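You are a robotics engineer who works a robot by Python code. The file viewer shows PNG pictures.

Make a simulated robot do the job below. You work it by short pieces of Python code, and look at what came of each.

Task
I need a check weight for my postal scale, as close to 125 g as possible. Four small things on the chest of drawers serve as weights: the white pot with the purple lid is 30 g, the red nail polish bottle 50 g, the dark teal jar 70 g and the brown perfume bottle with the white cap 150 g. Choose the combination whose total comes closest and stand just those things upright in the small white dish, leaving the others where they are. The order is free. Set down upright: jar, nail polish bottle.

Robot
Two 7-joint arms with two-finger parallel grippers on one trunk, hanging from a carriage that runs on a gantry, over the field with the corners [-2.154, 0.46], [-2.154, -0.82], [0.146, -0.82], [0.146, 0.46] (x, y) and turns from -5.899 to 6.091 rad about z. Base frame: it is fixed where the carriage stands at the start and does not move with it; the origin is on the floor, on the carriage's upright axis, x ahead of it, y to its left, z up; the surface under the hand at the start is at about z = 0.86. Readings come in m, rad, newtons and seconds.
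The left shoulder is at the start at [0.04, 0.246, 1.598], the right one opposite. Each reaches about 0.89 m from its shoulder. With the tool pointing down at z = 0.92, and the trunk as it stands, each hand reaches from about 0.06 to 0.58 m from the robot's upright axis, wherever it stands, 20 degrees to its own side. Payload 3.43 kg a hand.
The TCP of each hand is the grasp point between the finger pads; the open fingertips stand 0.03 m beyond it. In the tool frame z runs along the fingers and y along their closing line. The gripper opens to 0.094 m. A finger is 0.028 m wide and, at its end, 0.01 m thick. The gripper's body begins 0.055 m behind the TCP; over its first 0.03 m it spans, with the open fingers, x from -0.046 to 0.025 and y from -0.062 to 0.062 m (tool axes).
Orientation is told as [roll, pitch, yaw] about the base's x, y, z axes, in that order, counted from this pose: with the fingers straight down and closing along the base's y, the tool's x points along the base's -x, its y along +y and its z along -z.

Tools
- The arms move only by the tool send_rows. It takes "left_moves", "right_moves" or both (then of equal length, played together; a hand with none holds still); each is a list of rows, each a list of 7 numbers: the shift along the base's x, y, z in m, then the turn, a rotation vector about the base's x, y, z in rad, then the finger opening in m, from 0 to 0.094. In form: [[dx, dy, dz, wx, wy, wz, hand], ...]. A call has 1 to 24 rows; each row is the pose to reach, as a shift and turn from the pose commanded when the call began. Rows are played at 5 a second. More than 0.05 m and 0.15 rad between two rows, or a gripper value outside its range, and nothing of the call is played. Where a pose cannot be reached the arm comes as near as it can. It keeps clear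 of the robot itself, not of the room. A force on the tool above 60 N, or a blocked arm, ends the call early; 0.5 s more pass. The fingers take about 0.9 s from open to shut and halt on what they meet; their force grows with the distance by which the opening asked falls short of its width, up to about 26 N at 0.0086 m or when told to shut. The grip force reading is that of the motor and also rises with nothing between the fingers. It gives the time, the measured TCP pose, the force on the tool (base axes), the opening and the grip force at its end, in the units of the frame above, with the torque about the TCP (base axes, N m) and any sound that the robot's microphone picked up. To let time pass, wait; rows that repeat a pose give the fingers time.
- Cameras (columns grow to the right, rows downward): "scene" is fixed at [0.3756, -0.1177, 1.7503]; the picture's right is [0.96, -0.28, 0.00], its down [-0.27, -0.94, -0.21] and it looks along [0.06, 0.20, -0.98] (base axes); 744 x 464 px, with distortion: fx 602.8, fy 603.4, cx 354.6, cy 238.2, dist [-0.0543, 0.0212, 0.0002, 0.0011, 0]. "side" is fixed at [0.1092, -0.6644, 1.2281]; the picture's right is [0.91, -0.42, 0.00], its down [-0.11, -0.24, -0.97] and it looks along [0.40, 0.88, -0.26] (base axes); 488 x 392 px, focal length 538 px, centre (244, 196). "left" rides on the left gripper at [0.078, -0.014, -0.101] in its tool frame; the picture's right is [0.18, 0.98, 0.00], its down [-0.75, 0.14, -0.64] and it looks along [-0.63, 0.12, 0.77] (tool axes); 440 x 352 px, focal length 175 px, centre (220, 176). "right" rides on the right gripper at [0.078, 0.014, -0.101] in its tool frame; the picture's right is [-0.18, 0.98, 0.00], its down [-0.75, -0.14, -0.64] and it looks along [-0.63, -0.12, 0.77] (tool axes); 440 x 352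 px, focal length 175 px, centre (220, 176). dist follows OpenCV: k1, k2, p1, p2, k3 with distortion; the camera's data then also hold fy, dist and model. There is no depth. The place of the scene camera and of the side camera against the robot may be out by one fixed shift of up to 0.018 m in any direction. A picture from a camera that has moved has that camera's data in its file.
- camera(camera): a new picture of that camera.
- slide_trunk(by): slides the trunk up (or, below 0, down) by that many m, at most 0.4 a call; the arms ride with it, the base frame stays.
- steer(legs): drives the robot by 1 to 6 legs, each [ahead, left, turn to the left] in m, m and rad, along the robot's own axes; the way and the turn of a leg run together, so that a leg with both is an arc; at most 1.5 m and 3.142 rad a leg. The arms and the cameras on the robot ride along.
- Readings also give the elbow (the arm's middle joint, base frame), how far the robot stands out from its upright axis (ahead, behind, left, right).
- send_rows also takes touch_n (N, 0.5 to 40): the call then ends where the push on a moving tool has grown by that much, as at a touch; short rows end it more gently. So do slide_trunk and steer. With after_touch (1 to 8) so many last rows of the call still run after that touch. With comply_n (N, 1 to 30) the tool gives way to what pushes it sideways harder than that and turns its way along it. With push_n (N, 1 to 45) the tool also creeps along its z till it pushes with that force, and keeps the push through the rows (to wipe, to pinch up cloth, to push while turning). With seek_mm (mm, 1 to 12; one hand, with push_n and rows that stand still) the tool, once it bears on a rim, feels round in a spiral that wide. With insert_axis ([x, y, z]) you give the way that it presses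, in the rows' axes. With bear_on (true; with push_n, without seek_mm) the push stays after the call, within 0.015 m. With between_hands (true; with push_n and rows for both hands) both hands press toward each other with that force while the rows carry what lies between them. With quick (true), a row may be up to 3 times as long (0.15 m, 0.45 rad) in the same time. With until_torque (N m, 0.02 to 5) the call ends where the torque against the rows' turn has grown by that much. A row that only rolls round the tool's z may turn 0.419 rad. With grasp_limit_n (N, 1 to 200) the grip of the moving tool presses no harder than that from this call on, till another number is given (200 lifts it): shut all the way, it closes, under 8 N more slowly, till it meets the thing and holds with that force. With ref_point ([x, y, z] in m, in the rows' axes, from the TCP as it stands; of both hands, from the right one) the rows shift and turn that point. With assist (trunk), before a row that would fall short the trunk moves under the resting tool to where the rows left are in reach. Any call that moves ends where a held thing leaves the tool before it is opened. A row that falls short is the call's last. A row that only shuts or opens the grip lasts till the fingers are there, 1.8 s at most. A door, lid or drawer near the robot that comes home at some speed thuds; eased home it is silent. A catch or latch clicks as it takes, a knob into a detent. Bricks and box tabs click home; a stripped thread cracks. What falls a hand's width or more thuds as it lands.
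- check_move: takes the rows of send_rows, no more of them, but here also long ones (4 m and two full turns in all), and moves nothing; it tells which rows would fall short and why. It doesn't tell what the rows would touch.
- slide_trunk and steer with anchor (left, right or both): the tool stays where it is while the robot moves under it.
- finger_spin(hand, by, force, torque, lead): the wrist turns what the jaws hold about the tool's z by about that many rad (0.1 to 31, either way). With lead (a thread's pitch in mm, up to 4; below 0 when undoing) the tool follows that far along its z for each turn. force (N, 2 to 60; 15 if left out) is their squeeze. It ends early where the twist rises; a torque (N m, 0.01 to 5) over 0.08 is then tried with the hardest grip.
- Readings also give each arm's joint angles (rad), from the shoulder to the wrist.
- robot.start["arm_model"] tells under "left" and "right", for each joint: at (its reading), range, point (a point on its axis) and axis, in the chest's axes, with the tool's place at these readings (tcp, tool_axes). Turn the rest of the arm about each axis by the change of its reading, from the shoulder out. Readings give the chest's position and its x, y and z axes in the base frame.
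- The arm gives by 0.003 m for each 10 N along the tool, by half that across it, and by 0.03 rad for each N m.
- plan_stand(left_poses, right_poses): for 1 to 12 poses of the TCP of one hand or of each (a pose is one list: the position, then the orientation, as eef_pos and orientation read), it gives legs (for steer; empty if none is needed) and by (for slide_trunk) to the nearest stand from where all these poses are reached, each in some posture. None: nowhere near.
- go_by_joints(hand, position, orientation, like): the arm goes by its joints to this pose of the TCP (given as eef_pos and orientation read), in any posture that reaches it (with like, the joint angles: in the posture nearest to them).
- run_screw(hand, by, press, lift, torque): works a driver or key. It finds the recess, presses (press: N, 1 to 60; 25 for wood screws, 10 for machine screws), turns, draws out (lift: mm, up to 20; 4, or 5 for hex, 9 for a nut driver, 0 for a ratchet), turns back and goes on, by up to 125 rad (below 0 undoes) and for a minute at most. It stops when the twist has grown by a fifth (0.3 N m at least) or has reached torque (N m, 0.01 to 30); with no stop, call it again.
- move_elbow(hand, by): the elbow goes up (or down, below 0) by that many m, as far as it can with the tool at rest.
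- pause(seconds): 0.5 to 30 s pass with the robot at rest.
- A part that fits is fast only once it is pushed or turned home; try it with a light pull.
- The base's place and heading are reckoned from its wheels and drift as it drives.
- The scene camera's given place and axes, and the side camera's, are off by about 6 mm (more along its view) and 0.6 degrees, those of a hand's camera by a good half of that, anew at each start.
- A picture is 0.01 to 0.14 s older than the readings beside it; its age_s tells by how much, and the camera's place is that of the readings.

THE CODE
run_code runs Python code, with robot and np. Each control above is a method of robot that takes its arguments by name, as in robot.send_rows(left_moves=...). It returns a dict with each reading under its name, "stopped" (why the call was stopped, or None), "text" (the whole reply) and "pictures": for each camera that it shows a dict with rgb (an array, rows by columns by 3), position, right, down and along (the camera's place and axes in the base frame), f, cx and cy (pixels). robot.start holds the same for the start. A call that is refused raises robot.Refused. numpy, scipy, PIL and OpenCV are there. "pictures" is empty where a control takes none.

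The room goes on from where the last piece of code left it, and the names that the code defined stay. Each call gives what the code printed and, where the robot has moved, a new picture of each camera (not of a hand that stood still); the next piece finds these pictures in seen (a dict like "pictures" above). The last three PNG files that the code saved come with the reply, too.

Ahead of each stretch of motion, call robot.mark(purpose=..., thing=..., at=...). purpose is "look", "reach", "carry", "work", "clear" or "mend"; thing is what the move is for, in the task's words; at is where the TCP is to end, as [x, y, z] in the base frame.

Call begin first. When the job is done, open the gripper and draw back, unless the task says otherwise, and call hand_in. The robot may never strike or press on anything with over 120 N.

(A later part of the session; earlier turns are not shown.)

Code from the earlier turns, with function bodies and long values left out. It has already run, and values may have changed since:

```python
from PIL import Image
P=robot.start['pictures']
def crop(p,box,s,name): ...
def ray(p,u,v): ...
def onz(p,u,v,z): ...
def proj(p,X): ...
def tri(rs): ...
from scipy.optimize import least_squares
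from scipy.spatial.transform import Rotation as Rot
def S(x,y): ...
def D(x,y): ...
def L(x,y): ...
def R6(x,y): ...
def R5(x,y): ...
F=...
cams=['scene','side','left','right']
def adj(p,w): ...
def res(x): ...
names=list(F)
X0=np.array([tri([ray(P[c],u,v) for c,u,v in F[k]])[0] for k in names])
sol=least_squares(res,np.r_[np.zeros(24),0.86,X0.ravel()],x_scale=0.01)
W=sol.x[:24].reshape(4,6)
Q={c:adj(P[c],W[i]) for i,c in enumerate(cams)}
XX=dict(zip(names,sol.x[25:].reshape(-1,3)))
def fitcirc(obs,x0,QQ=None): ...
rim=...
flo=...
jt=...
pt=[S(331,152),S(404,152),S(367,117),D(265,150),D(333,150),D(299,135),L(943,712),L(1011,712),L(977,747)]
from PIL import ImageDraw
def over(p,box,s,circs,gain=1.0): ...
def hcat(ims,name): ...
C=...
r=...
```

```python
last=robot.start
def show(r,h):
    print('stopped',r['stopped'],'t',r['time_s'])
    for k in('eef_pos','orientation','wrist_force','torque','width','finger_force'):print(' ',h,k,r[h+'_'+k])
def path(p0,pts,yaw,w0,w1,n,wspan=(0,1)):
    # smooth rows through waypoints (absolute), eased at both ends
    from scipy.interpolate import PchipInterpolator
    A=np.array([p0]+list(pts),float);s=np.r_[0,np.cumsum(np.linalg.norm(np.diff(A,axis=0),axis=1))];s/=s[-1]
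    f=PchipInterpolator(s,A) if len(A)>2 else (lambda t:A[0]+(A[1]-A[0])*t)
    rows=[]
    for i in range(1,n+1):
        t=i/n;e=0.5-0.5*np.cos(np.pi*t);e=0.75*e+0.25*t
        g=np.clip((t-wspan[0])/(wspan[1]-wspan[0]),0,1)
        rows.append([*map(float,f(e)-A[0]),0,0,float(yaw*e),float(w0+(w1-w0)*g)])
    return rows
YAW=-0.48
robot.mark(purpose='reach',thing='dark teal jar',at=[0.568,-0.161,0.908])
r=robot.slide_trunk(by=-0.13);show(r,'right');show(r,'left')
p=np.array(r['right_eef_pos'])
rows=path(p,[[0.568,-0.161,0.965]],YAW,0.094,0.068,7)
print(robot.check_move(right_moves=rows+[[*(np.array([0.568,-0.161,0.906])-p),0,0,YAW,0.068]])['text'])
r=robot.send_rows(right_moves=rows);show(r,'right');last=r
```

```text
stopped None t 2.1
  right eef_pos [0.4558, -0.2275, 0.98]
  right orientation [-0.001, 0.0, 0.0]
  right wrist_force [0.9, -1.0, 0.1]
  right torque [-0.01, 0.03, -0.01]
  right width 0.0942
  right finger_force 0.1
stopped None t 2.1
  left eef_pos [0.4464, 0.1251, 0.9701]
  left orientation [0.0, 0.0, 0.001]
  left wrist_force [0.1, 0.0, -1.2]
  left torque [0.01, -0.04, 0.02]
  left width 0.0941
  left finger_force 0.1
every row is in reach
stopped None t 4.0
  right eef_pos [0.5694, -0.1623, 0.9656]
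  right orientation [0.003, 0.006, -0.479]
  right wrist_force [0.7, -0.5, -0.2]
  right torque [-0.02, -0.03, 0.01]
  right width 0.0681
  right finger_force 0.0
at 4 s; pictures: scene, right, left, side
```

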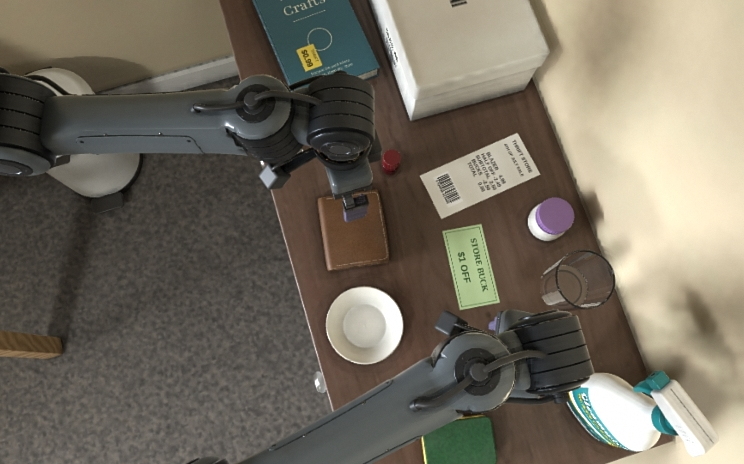

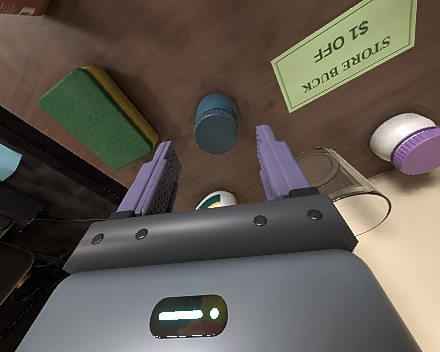

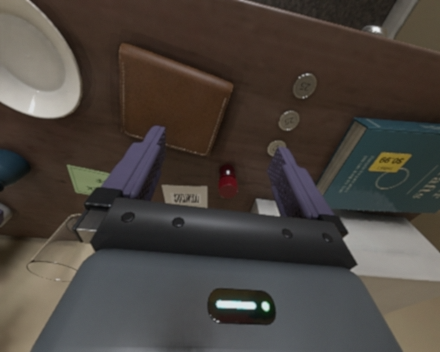

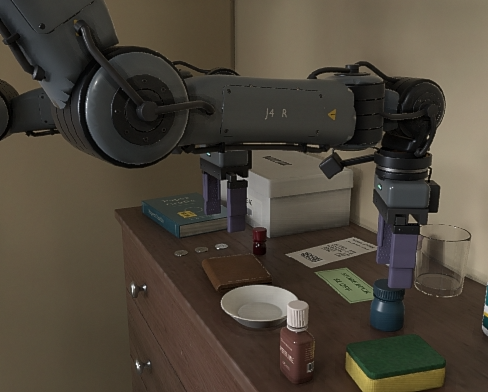

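```python
def adjh(p,h):
    # apply the hand camera's correction, found at the start, in the camera's own frame
    i=cams.index(h);p0=P[h]
    B0=np.stack([p0['right'],p0['down'],p0['along']],1);B=np.stack([p['right'],p['down'],p['along']],1)
    T=B@B0.T
    return adj(p,np.r_[T@W[i,:3],T@W[i,3:]])
def cur():
    q={}
    for c in seen:
        q[c]=adjh(seen[c],c) if c in('left','right') else adj(seen[c],W[cams.index(c)])
    return q
q1=cur();s1=dict(seen);r1=r
C=[(0.5685,-0.1611,0.9168,0.0205),(0.5685,-0.1611,0.861,0.022),(0.528,0.1494,0.9044,0.0127),(0.528,0.1494,0.860,0.012)]
hcat([over(q1['right'],(180,80,255,165),10,C,1.5),over(q1['left'],(205,150,250,210),12,C,1.5)],'a.png')
over(q1['right'],(260,0,440,125),6,[(*XX[k],0.0003) for k in ('C1','C2','C3','C4')]).save('b.png')
pr=np.array(r['right_eef_pos']);Rr=Rot.from_euler('xyz',r['right_orientation']).as_matrix()
tips=[(*(pr+Rr@[a,b,-0.03]),0.0002) for a in(-.014,.014) for b in(-.044,-.034,.034,.044)]
over(q1['side'],(355,240,435,340),9,C+tips,1.6).save('c.png')
print(r['robot x, y, heading'])
```

```text
[-0.0009, 0.0017, -0.002]
at 4 s; pictures: a.png, b.png, c.png
```

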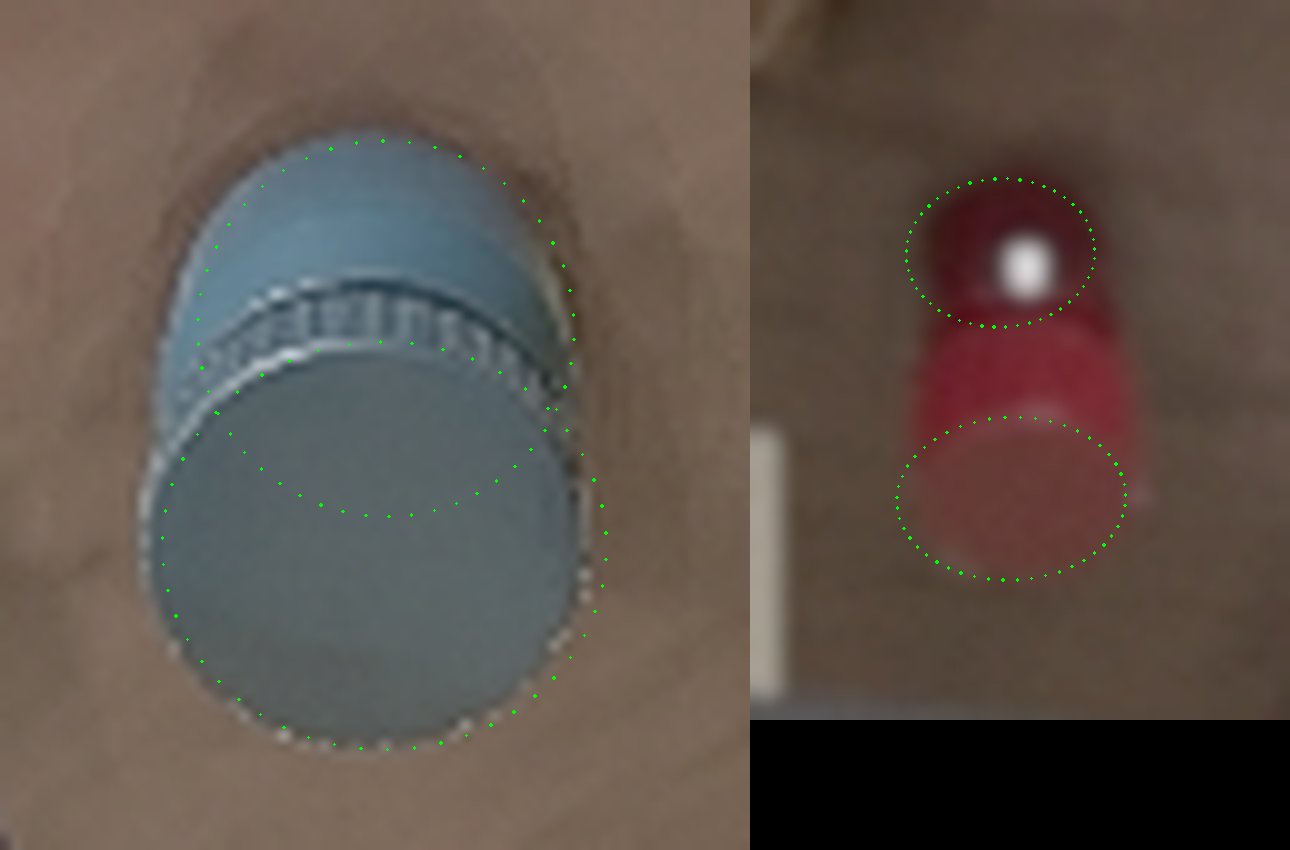

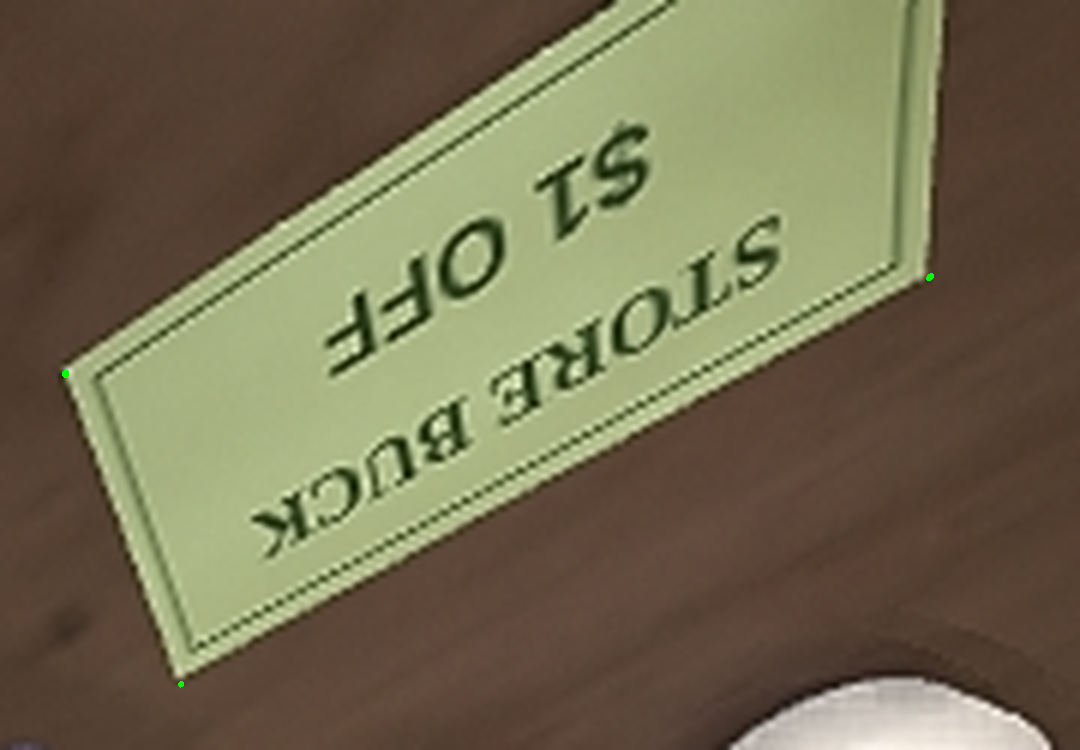

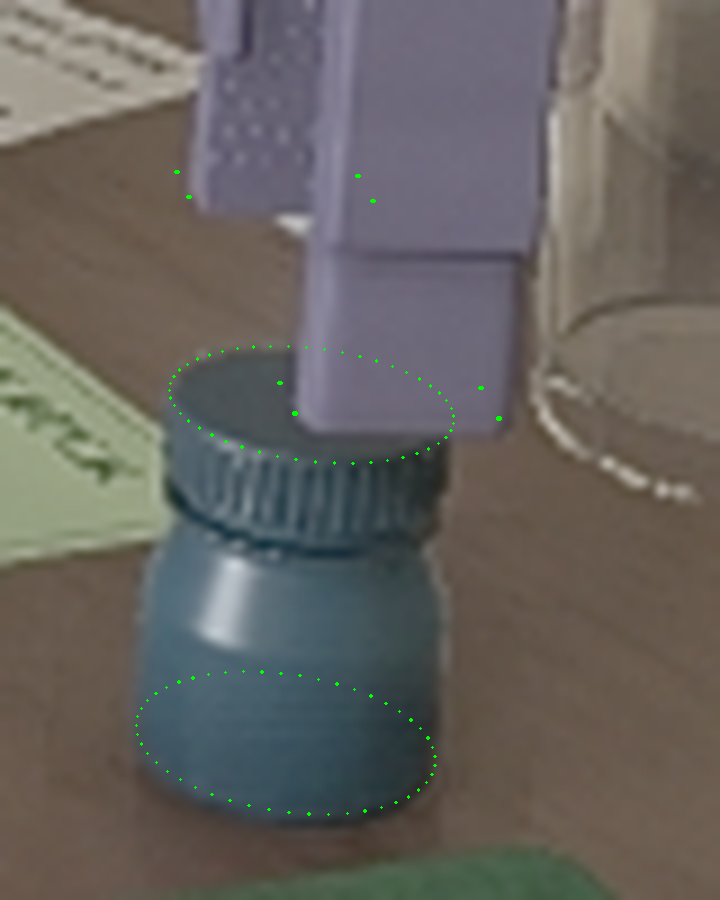

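```python
robot.mark(purpose='reach',thing='dark teal jar',at=[0.567,-0.1626,0.909])
rows=path([0,0,0],[[-0.0024,-0.0003,-0.056]],0,0.068,0.062,5)
rows.append(rows[-1][:6]+[0.0])
r=robot.send_rows(right_moves=rows,grasp_limit_n=15);show(r,'right');r2=r
```

```text
stopped None t 7.7
  right eef_pos [0.5665, -0.1626, 0.9076]
  right orientation [0.002, 0.0, -0.481]
  right wrist_force [0.2, -0.7, -0.4]
  right torque [0.03, 0.02, 0.04]
  right width 0.0439
  right finger_force 15.3
at 8 s; pictures: scene, right, side
```

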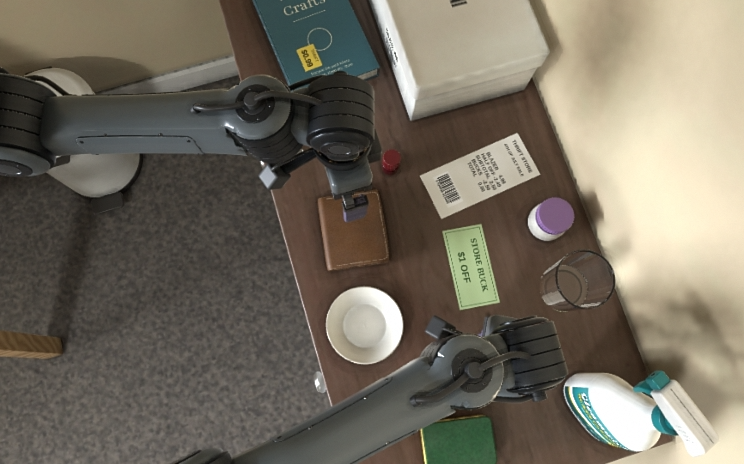

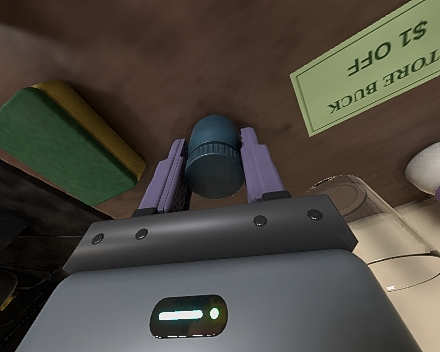

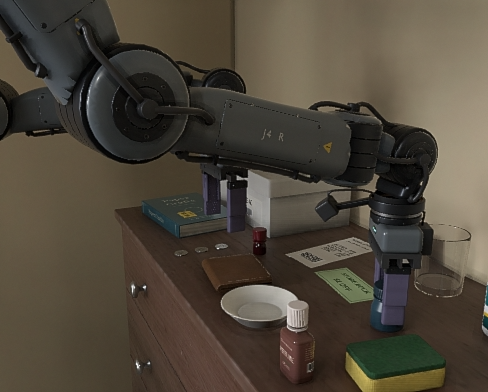

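```python
s2=dict(seen);q2=cur()
u=np.array([np.cos(YAW),np.sin(YAW),0]);v=np.array([-np.sin(YAW),np.cos(YAW),0])
dish=np.array([0.4195,-0.0708,0])
tj=dish+0.010*u
robot.mark(purpose='carry',thing='dark teal jar',at=[*tj[:2],0.916])
p=np.array([0.5665,-0.1626,0.9085])
rows=path(p,[[0.563,-0.160,0.935],[0.52,-0.133,0.957],[0.46,-0.095,0.955],[tj[0],tj[1],0.936]],0,0,0,12)
r=robot.send_rows(right_moves=rows);show(r,'right');r3=r
```

```text
stopped None t 10.5
  right eef_pos [0.4282, -0.0756, 0.9356]
  right orientation [0.002, -0.002, -0.481]
  right wrist_force [-0.1, 0.1, -1.3]
  right torque [-0.01, -0.03, 0.02]
  right width 0.0439
  right finger_force 15.0
at 10 s; pictures: scene, right, side
```

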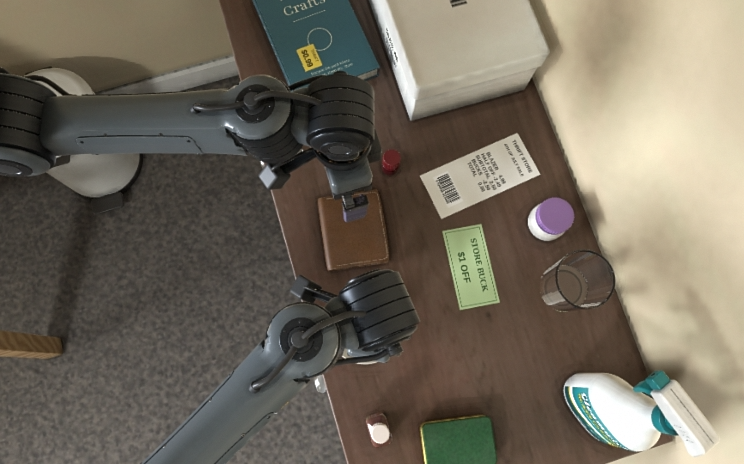

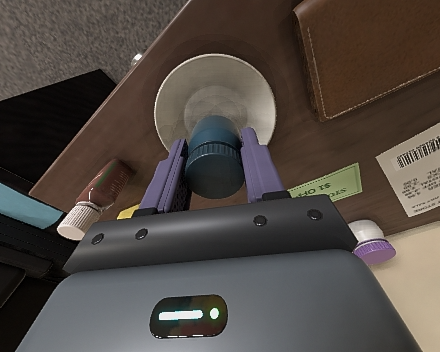

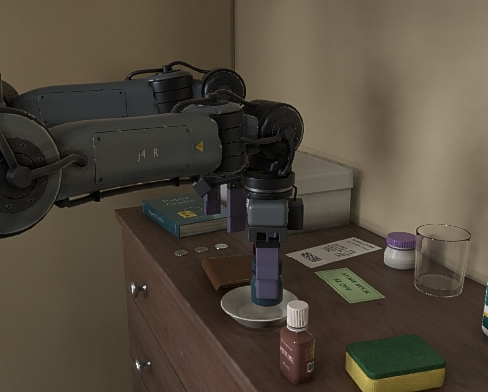

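```python
s3=dict(seen);q3=cur()
C=[(0.4200,-0.0704,0.8822,0.055),(0.4202,-0.0706,0.8663,0.0312)]
over(q3['right'],(145,45,290,205),7,C,1.3).save('a.png')
over(q3['side'],(215,255,305,335),13,C,1.6).save('b.png')
hcat([over(q2['side'],(360,270,415,340),12,[],1.8),over(q2['right'],(180,105,255,205),9,[],1.8)],'c.png')
```

```text
at 10 s; pictures: a.png, b.png, c.png
```

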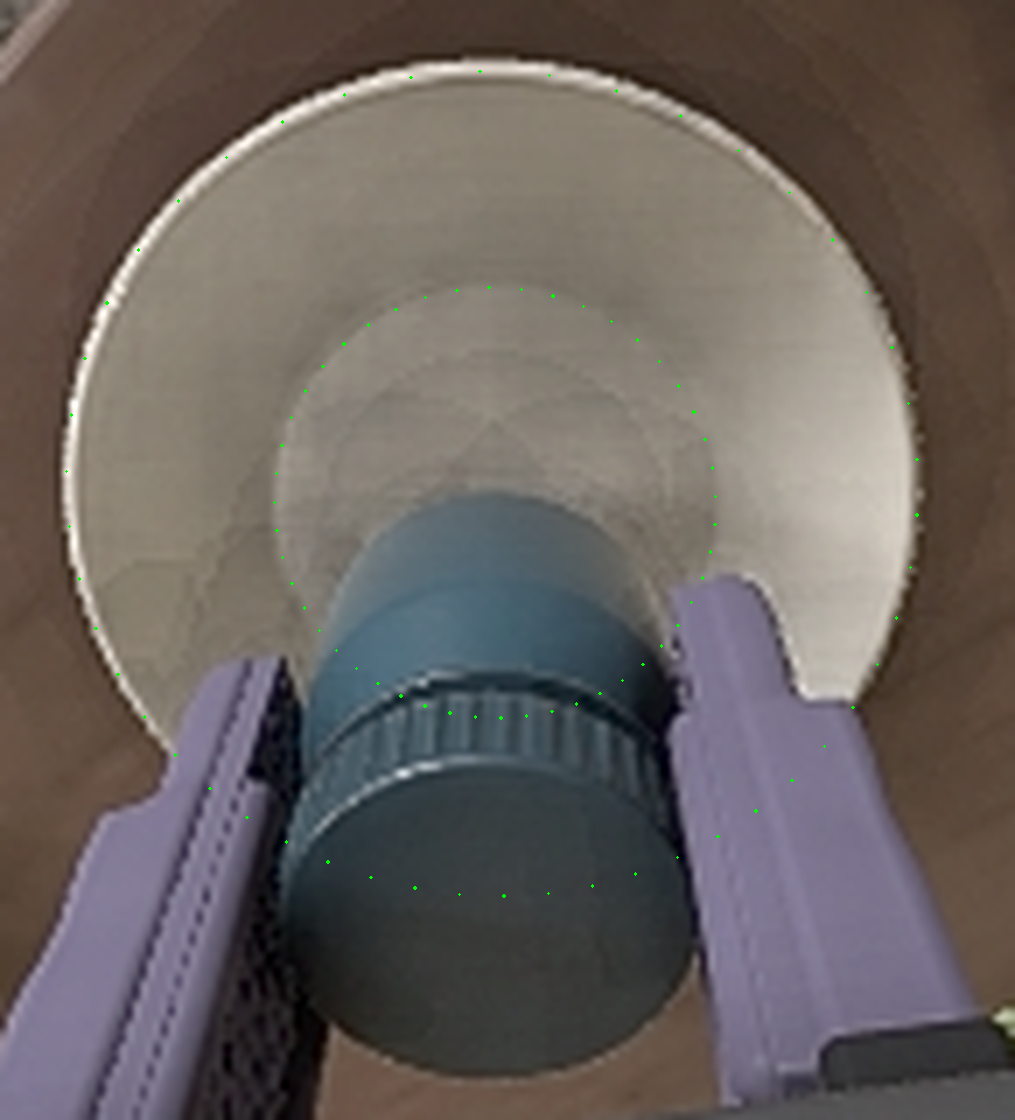

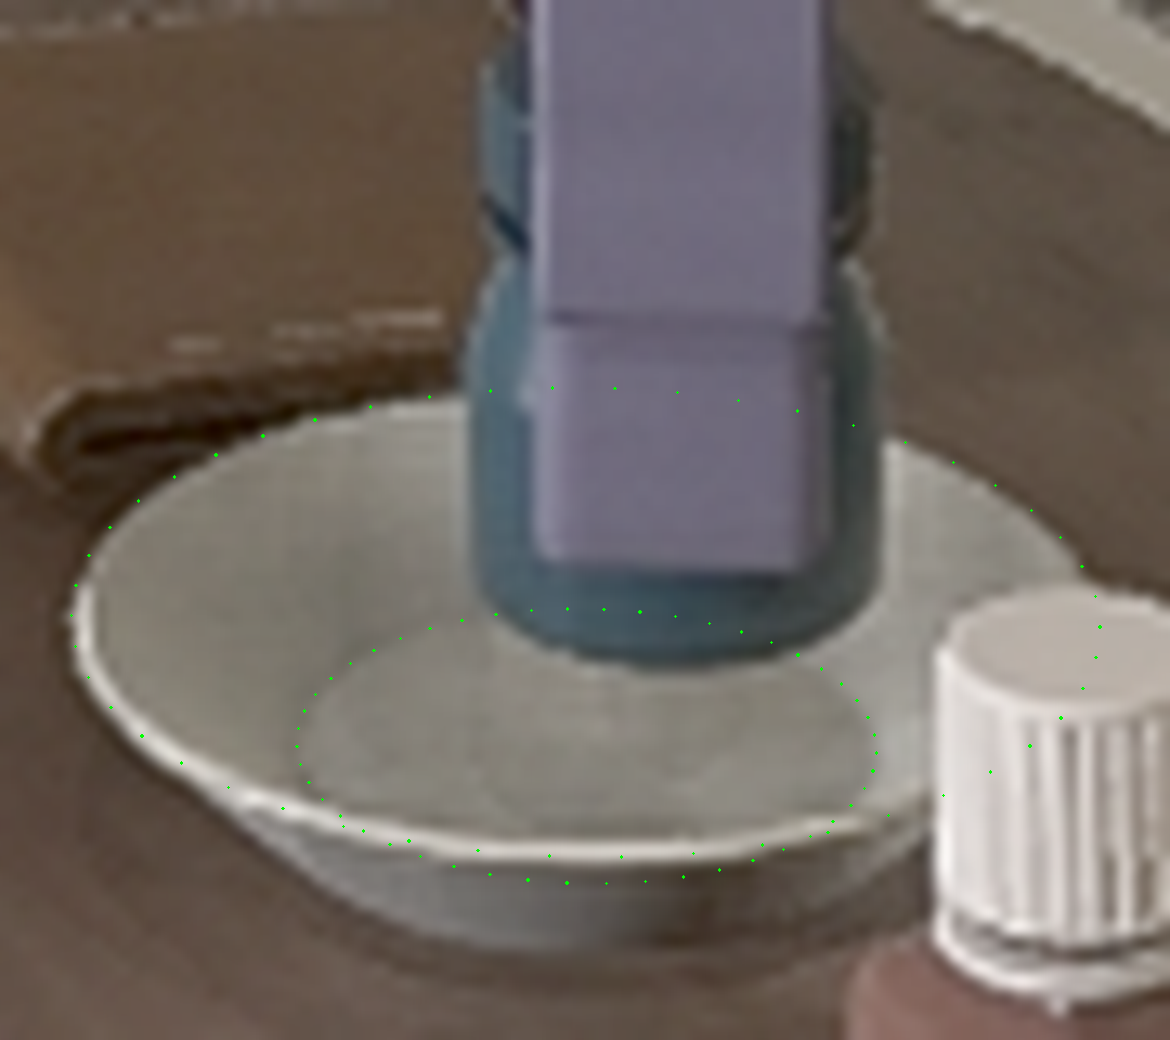

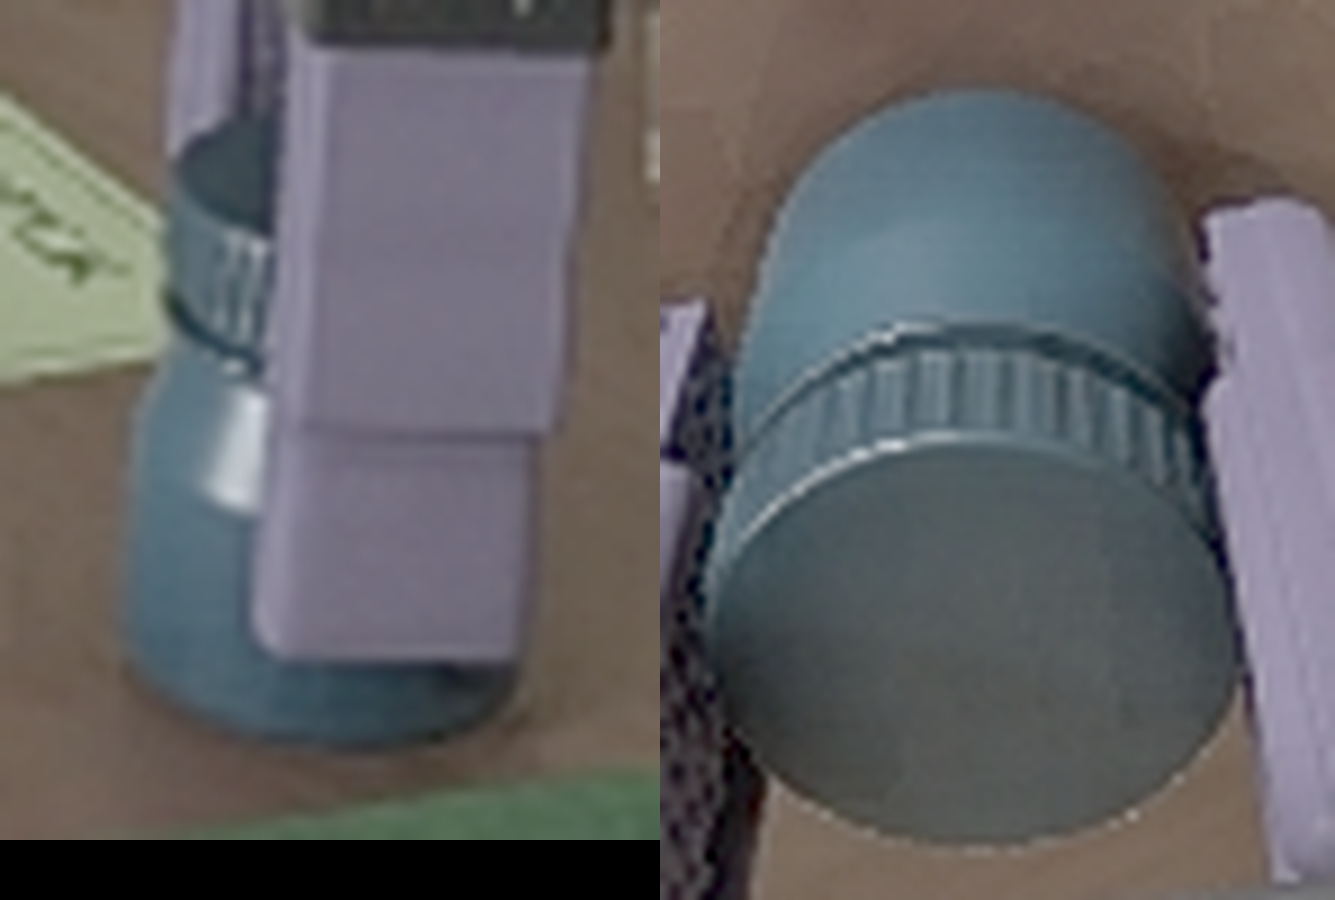

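```python
robot.mark(purpose='carry',thing='dark teal jar',at=[0.431,-0.0768,0.917])
d=0.003*u
rows=[[d[0]*f,d[1]*f,-z,0,0,0,0.0] for f,z in[(0.4,0.004),(0.8,0.008),(1,0.012),(1,0.014)]]
rows+=[[d[0],d[1],-(0.014+0.0012*i),0,0,0,0.0] for i in range(1,11)]
r=robot.send_rows(right_moves=rows,touch_n=2.5);show(r,'right');r4=r;print(r['text'])
```

```text
stopped stopped in row 10 (right hand): the force on the tool changed by as much as was asked; the commanded pose now lies on the row's line, as far along as the tool got t 13.0
  right eef_pos [0.4307, -0.0774, 0.9163]
  right orientation [0.002, 0.0, -0.481]
  right wrist_force [0.2, 0.0, -0.3]
  right torque [0.02, 0.0, 0.02]
  right width 0.0439
  right finger_force 15.0
time_s: 13.0
left_eef_pos: [0.446, 0.1244, 0.9693]
left_orientation: [0.0, 0.0, 0.001]
left_wrist_force: [-0.4, -0.5, -0.6]
left_torque: [0.0, 0.02, 0.0]
left_width: 0.0941
left_finger_force: 0.0
left_joint angles: [0.089, -0.026, -0.29, 1.635, 0.003, -1.728, 0.288]
left_elbow: [0.101, 0.2272, 1.1356]
right_eef_pos: [0.4307, -0.0774, 0.9163]
right_orientation: [0.002, 0.0, -0.481]
right_wrist_force: [0.2, 0.0, -0.3]
right_torque: [0.02, 0.0, 0.02]
right_width: 0.0439
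right_finger_force: 15.0
right_joint angles: [0.098, -0.051, -0.475, 1.468, 0.384, -1.576, 0.574]
right_elbow: [0.1022, -0.2155, 1.135]
right joints allow a turn about the tool's z of: [1.571, -6.283]
trunk travel left (down, up): [-0.621, 0.16]
robot x, y, heading: [-0.0009, 0.0017, -0.002]
stands out: [0.494, 0.094, 0.305, 0.309]
chest position: [0.0004, 0.0005, 1.4675]
chest axes: [[1.0, 0.0, 0.0], [0.0, 1.0, 0.0], [0.0, 0.0, 1.0]]
stopped in row 10 (right hand): the force on the tool changed by as much as was asked; the commanded pose now lies on the row's line, as far along as the tool got
at 13 s; pictures: scene, right, side
```

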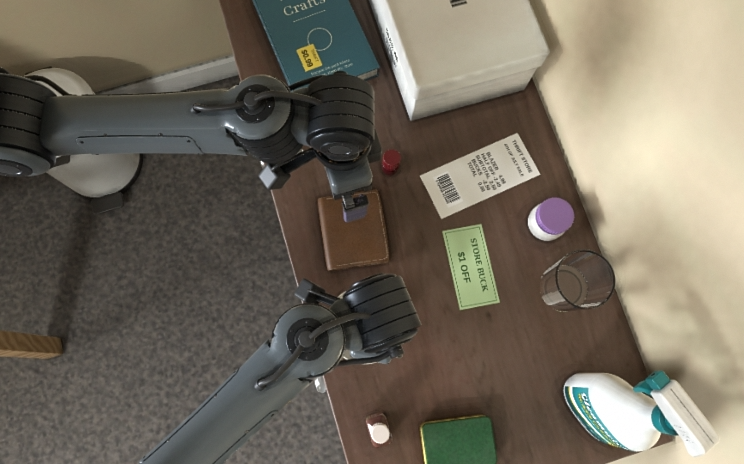

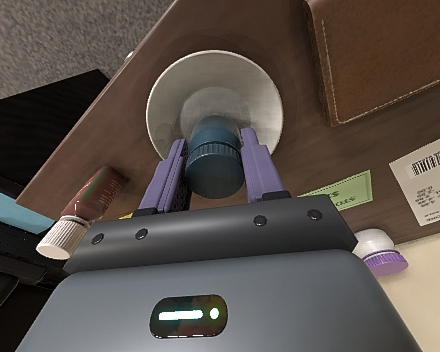

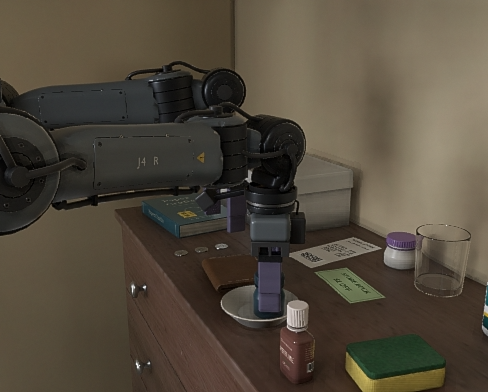

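```python
s4=dict(seen);q4=cur()
over(q4['right'],(140,45,290,205),7,C,1.3).save('a.png')
over(q4['side'],(215,255,305,335),13,C,1.6).save('b.png')
```

```text
at 13 s; pictures: a.png, b.png
```

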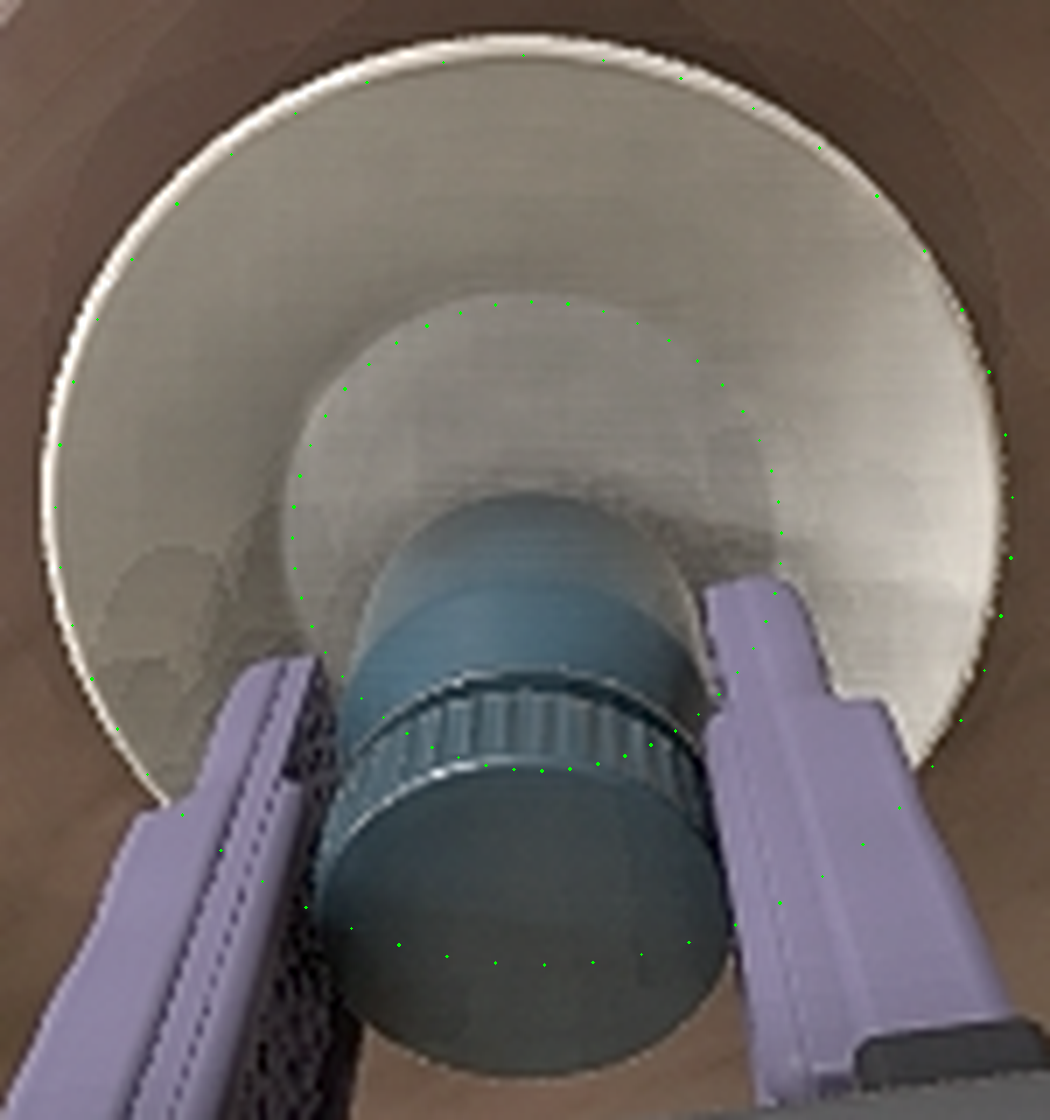

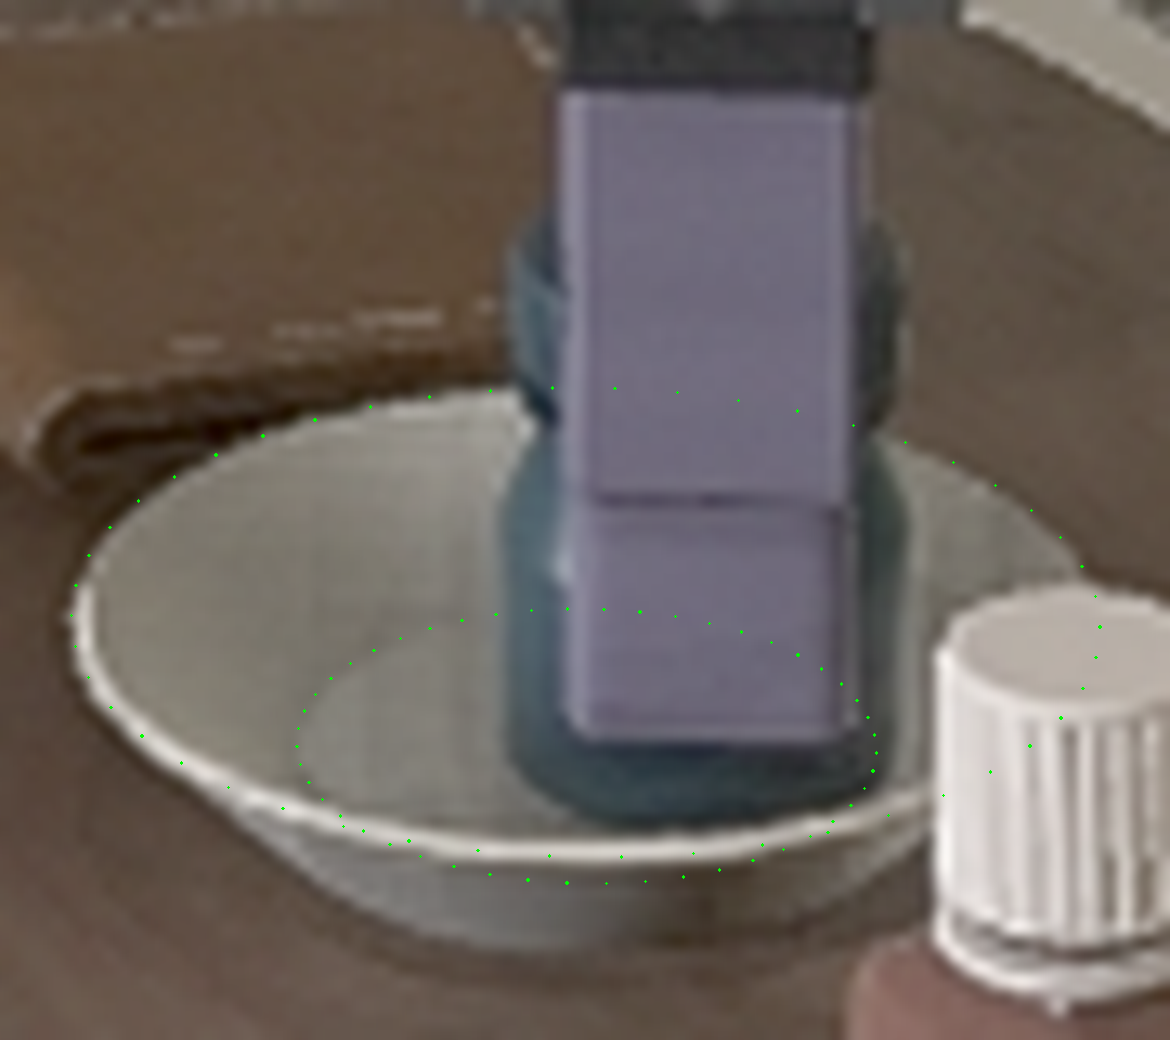

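```python
robot.mark(purpose='clear',thing='dark teal jar',at=[0.50,-0.26,1.01])
p=np.array(r4['right_eef_pos'])
rows=[[0,0,0,0,0,0,0.060],[0,0,0.002,0,0,0,0.060]]
more=path(p,[p+[0,0,0.035],p+[0.004,-0.01,0.068],p+[0.03,-0.08,0.092],[0.50,-0.26,1.01]],0,0.060,0.060,11)
more[0][2]=max(more[0][2],0.008)
r=robot.send_rows(right_moves=rows+more);show(r,'right')
robot.mark(purpose='reach',thing='red nail polish bottle',at=[0.525,0.1513,0.913])
p=np.array([0.446,0.1245,0.9695])
rows=path(p,[[0.525,0.1513,0.952]],YAW,0.094,0.046,7)
r=robot.send_rows(left_moves=rows);show(r,'left');r5=r
```

```text
stopped None t 16.6
  right eef_pos [0.4992, -0.2602, 1.0106]
  right orientation [0.005, -0.001, -0.481]
  right wrist_force [0.6, 0.5, -0.1]
  right torque [0.01, -0.02, 0.02]
  right width 0.0598
  right finger_force 0.0
stopped None t 18.4
  left eef_pos [0.5264, 0.1504, 0.9533]
  left orientation [-0.002, -0.002, -0.476]
  left wrist_force [0.2, 0.3, 0.1]
  left torque [0.01, -0.01, 0.0]
  left width 0.0461
  left finger_force 0.1
at 18 s; pictures: scene, right, left, side
```

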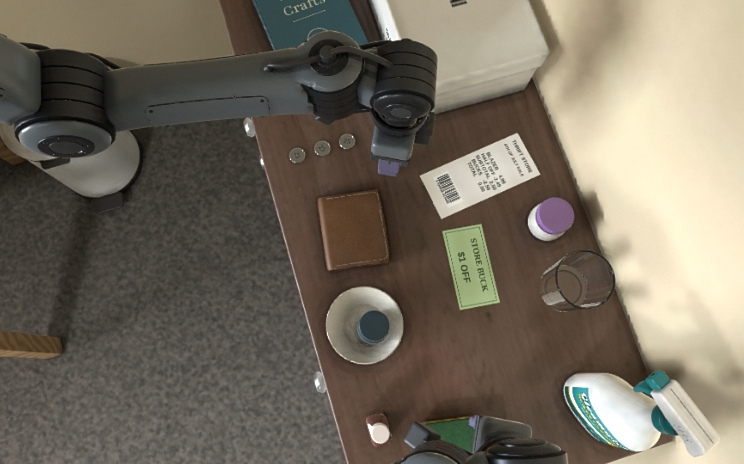

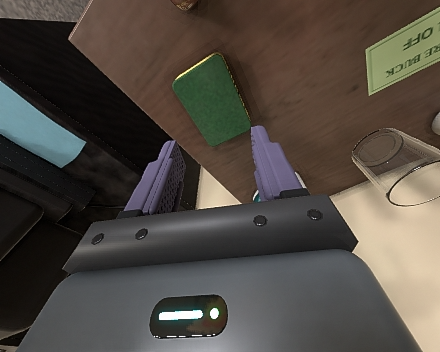

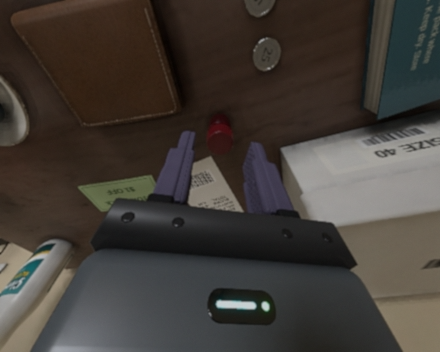

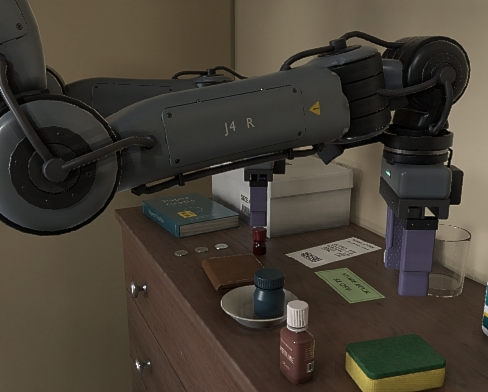

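```python
s5=dict(seen);q5=cur()
jc=np.array([0.4202,-0.0706,0])+0.0125*u
C2=[(0.4202,-0.0706,0.8663,0.0312),(jc[0],jc[1],0.8663+0.0588,0.0205),(jc[0],jc[1],0.869,0.0222)]
hcat([over(q5['side'],(215,255,305,335),9,C2,1.6),over(q5['scene'],(335,295,400,360),10,C2,1.3)],'a.png')
Cp=[(0.528,0.1494,0.9044,0.0127),(0.528,0.1494,0.860,0.012)]
pl=np.array(r5['left_eef_pos']);Rl=Rot.from_euler('xyz',r5['left_orientation']).as_matrix()
tips=[(*(pl+Rl@[a,b,-0.03]),0.0002) for a in(-.014,.014) for b in(-.033,-.023,.023,.033)]
hcat([over(q5['left'],(170,100,275,175),8,Cp+tips,1.6),over(q5['side'],(235,165,285,262),9,Cp+tips,1.6)],'b.png')
print('wallet corner',tri([ray(q5['scene'],377.5,190),ray(q5['left'],178,112)]))
over(q5['scene'],(350,70,460,190),8,[],1.3).save('c.png')
```

```text
wallet corner (array([0.49672419, 0.11576346, 0.87806586]), [np.float64(0.0006091813667066786), np.float64(0.0006091813667069343)])
at 18 s; pictures: a.png, b.png, c.png
```

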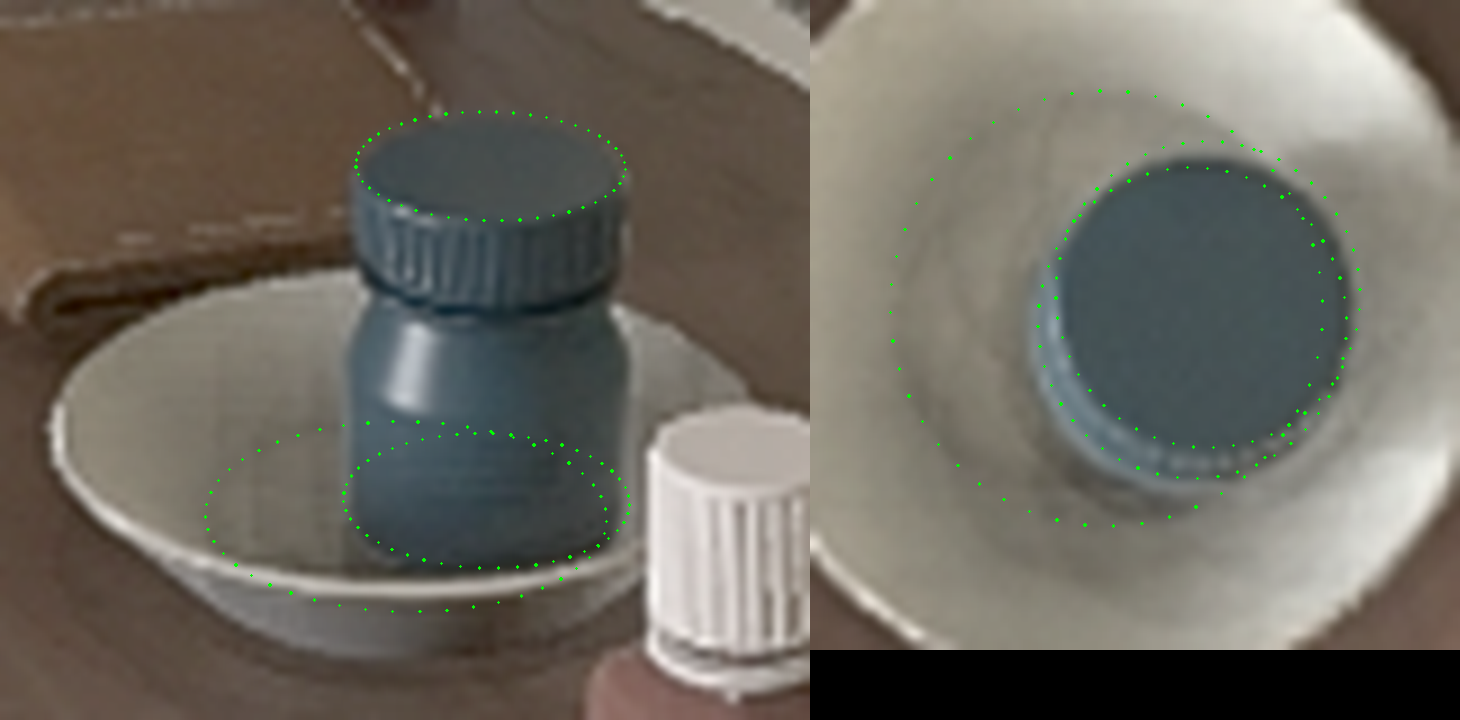

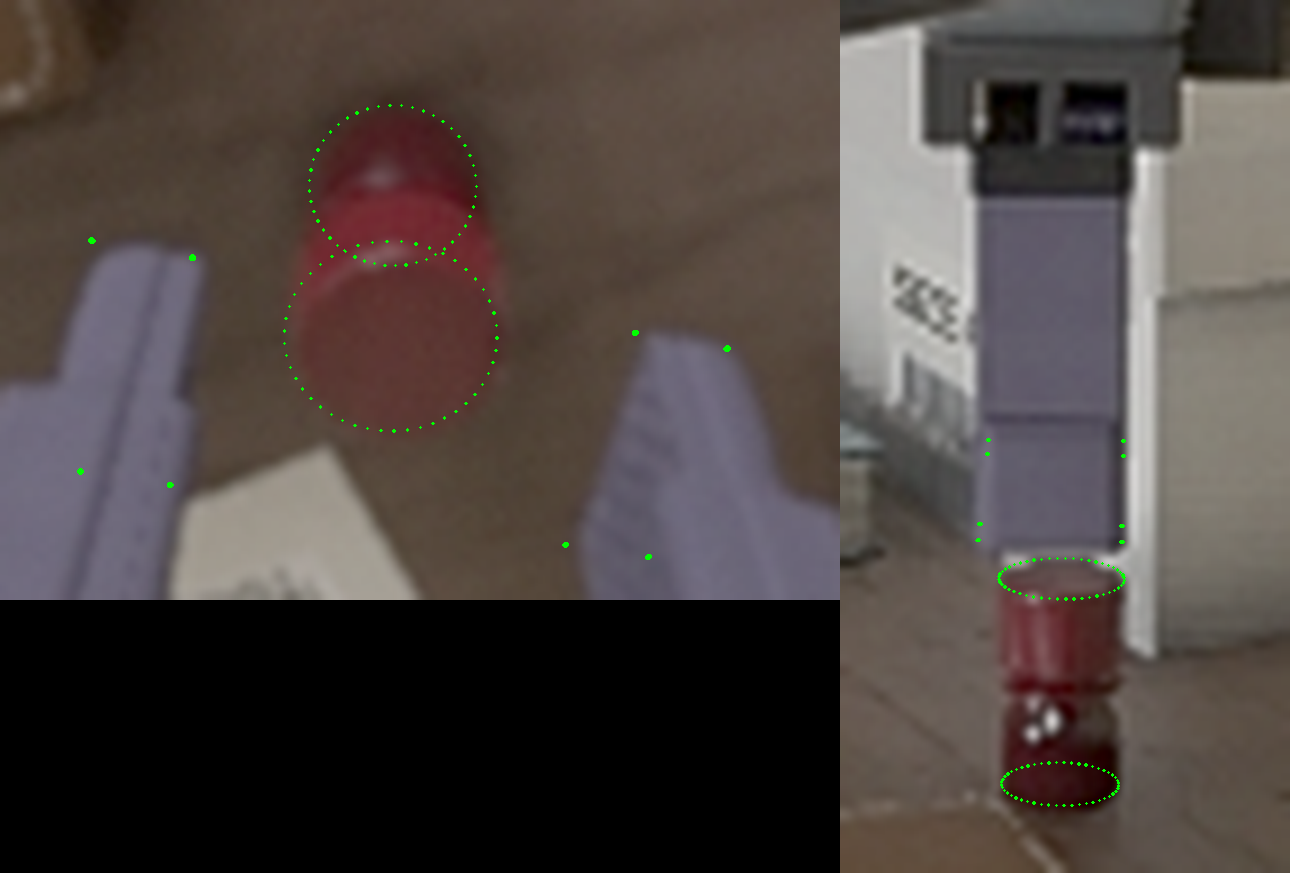

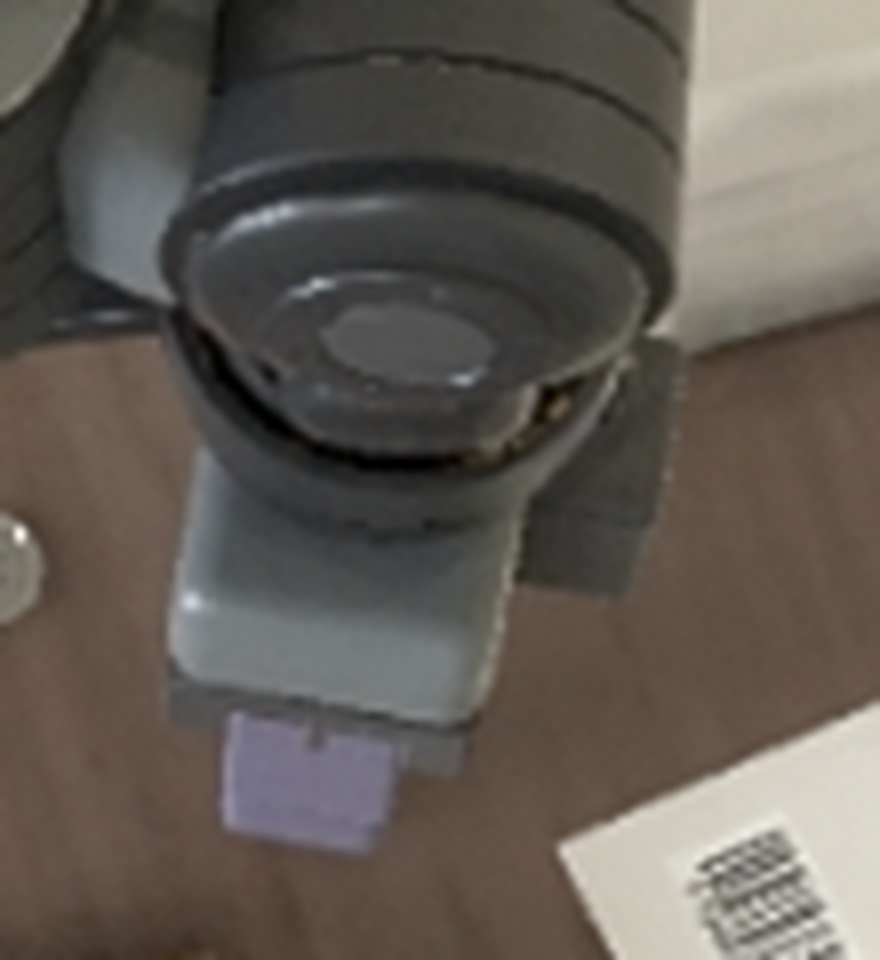

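```python
robot.mark(purpose='reach',thing='red nail polish bottle',at=[0.526,0.150,0.912])
rows=path([0,0,0],[[0,-0.0003,-0.0405]],0,0.046,0.042,4)
rows.append(rows[-1][:6]+[0.0])
r=robot.send_rows(left_moves=rows,grasp_limit_n=14);show(r,'left');r6=r
```

```text
stopped None t 21.0
  left eef_pos [0.5261, 0.1518, 0.9104]
  left orientation [-0.004, 0.0, -0.478]
  left wrist_force [0.4, 0.5, 0.6]
  left torque [0.01, 0.01, -0.03]
  left width 0.0252
  left finger_force 12.5
at 21 s; pictures: scene, left, side
```

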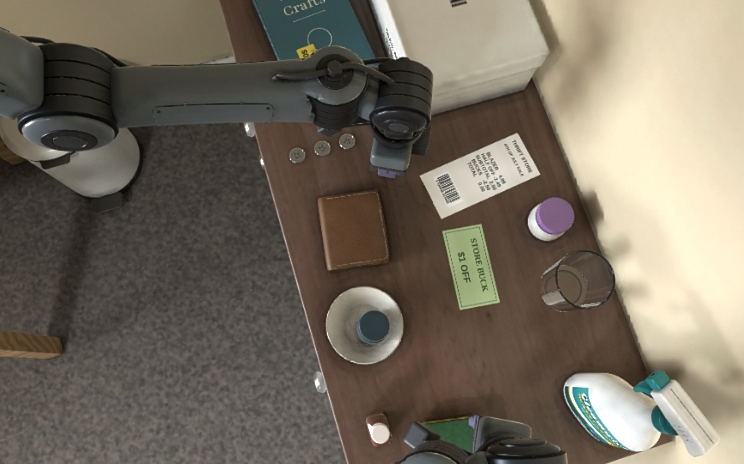

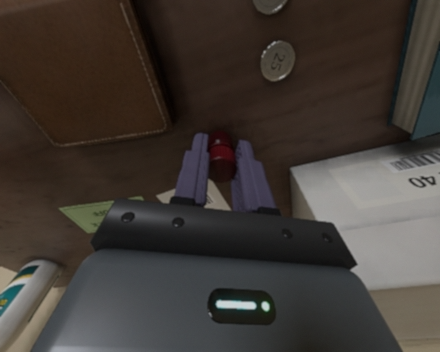

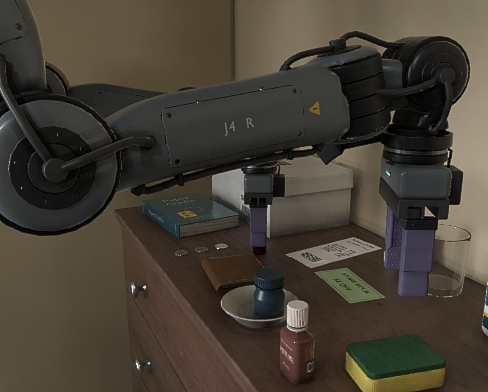

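```python
s6=dict(seen);q6=cur()
robot.mark(purpose='carry',thing='red nail polish bottle',at=[0.397,-0.0595,0.920])
p=np.array([0.5261,0.151,0.9112])
rows=path(p,[[0.522,0.146,0.938],[0.485,0.10,0.963],[0.412,-0.005,0.964],[0.395,-0.045,0.953],[0.3937,-0.0578,0.937]],0,0,0,14)
c=robot.check_move(left_moves=rows)['text'];print(c)
if 'every row is in reach' in c:
    r=robot.send_rows(left_moves=rows);show(r,'left');r7=r
    s7=dict(seen);q7=cur()
    over(q7['side'],(215,255,305,335),13,C2,1.6).save('a.png')
    over(q7['left'],(145,60,295,205),7,C2,1.5).save('b.png')
```

```text
every row is in reach
stopped None t 24.2
  left eef_pos [0.3922, -0.0584, 0.9377]
  left orientation [-0.004, 0.0, -0.478]
  left wrist_force [0.7, -0.6, -0.5]
  left torque [-0.01, -0.01, 0.03]
  left width 0.0252
  left finger_force 12.9
at 24 s; pictures: scene, left, side, a.png, b.png
```

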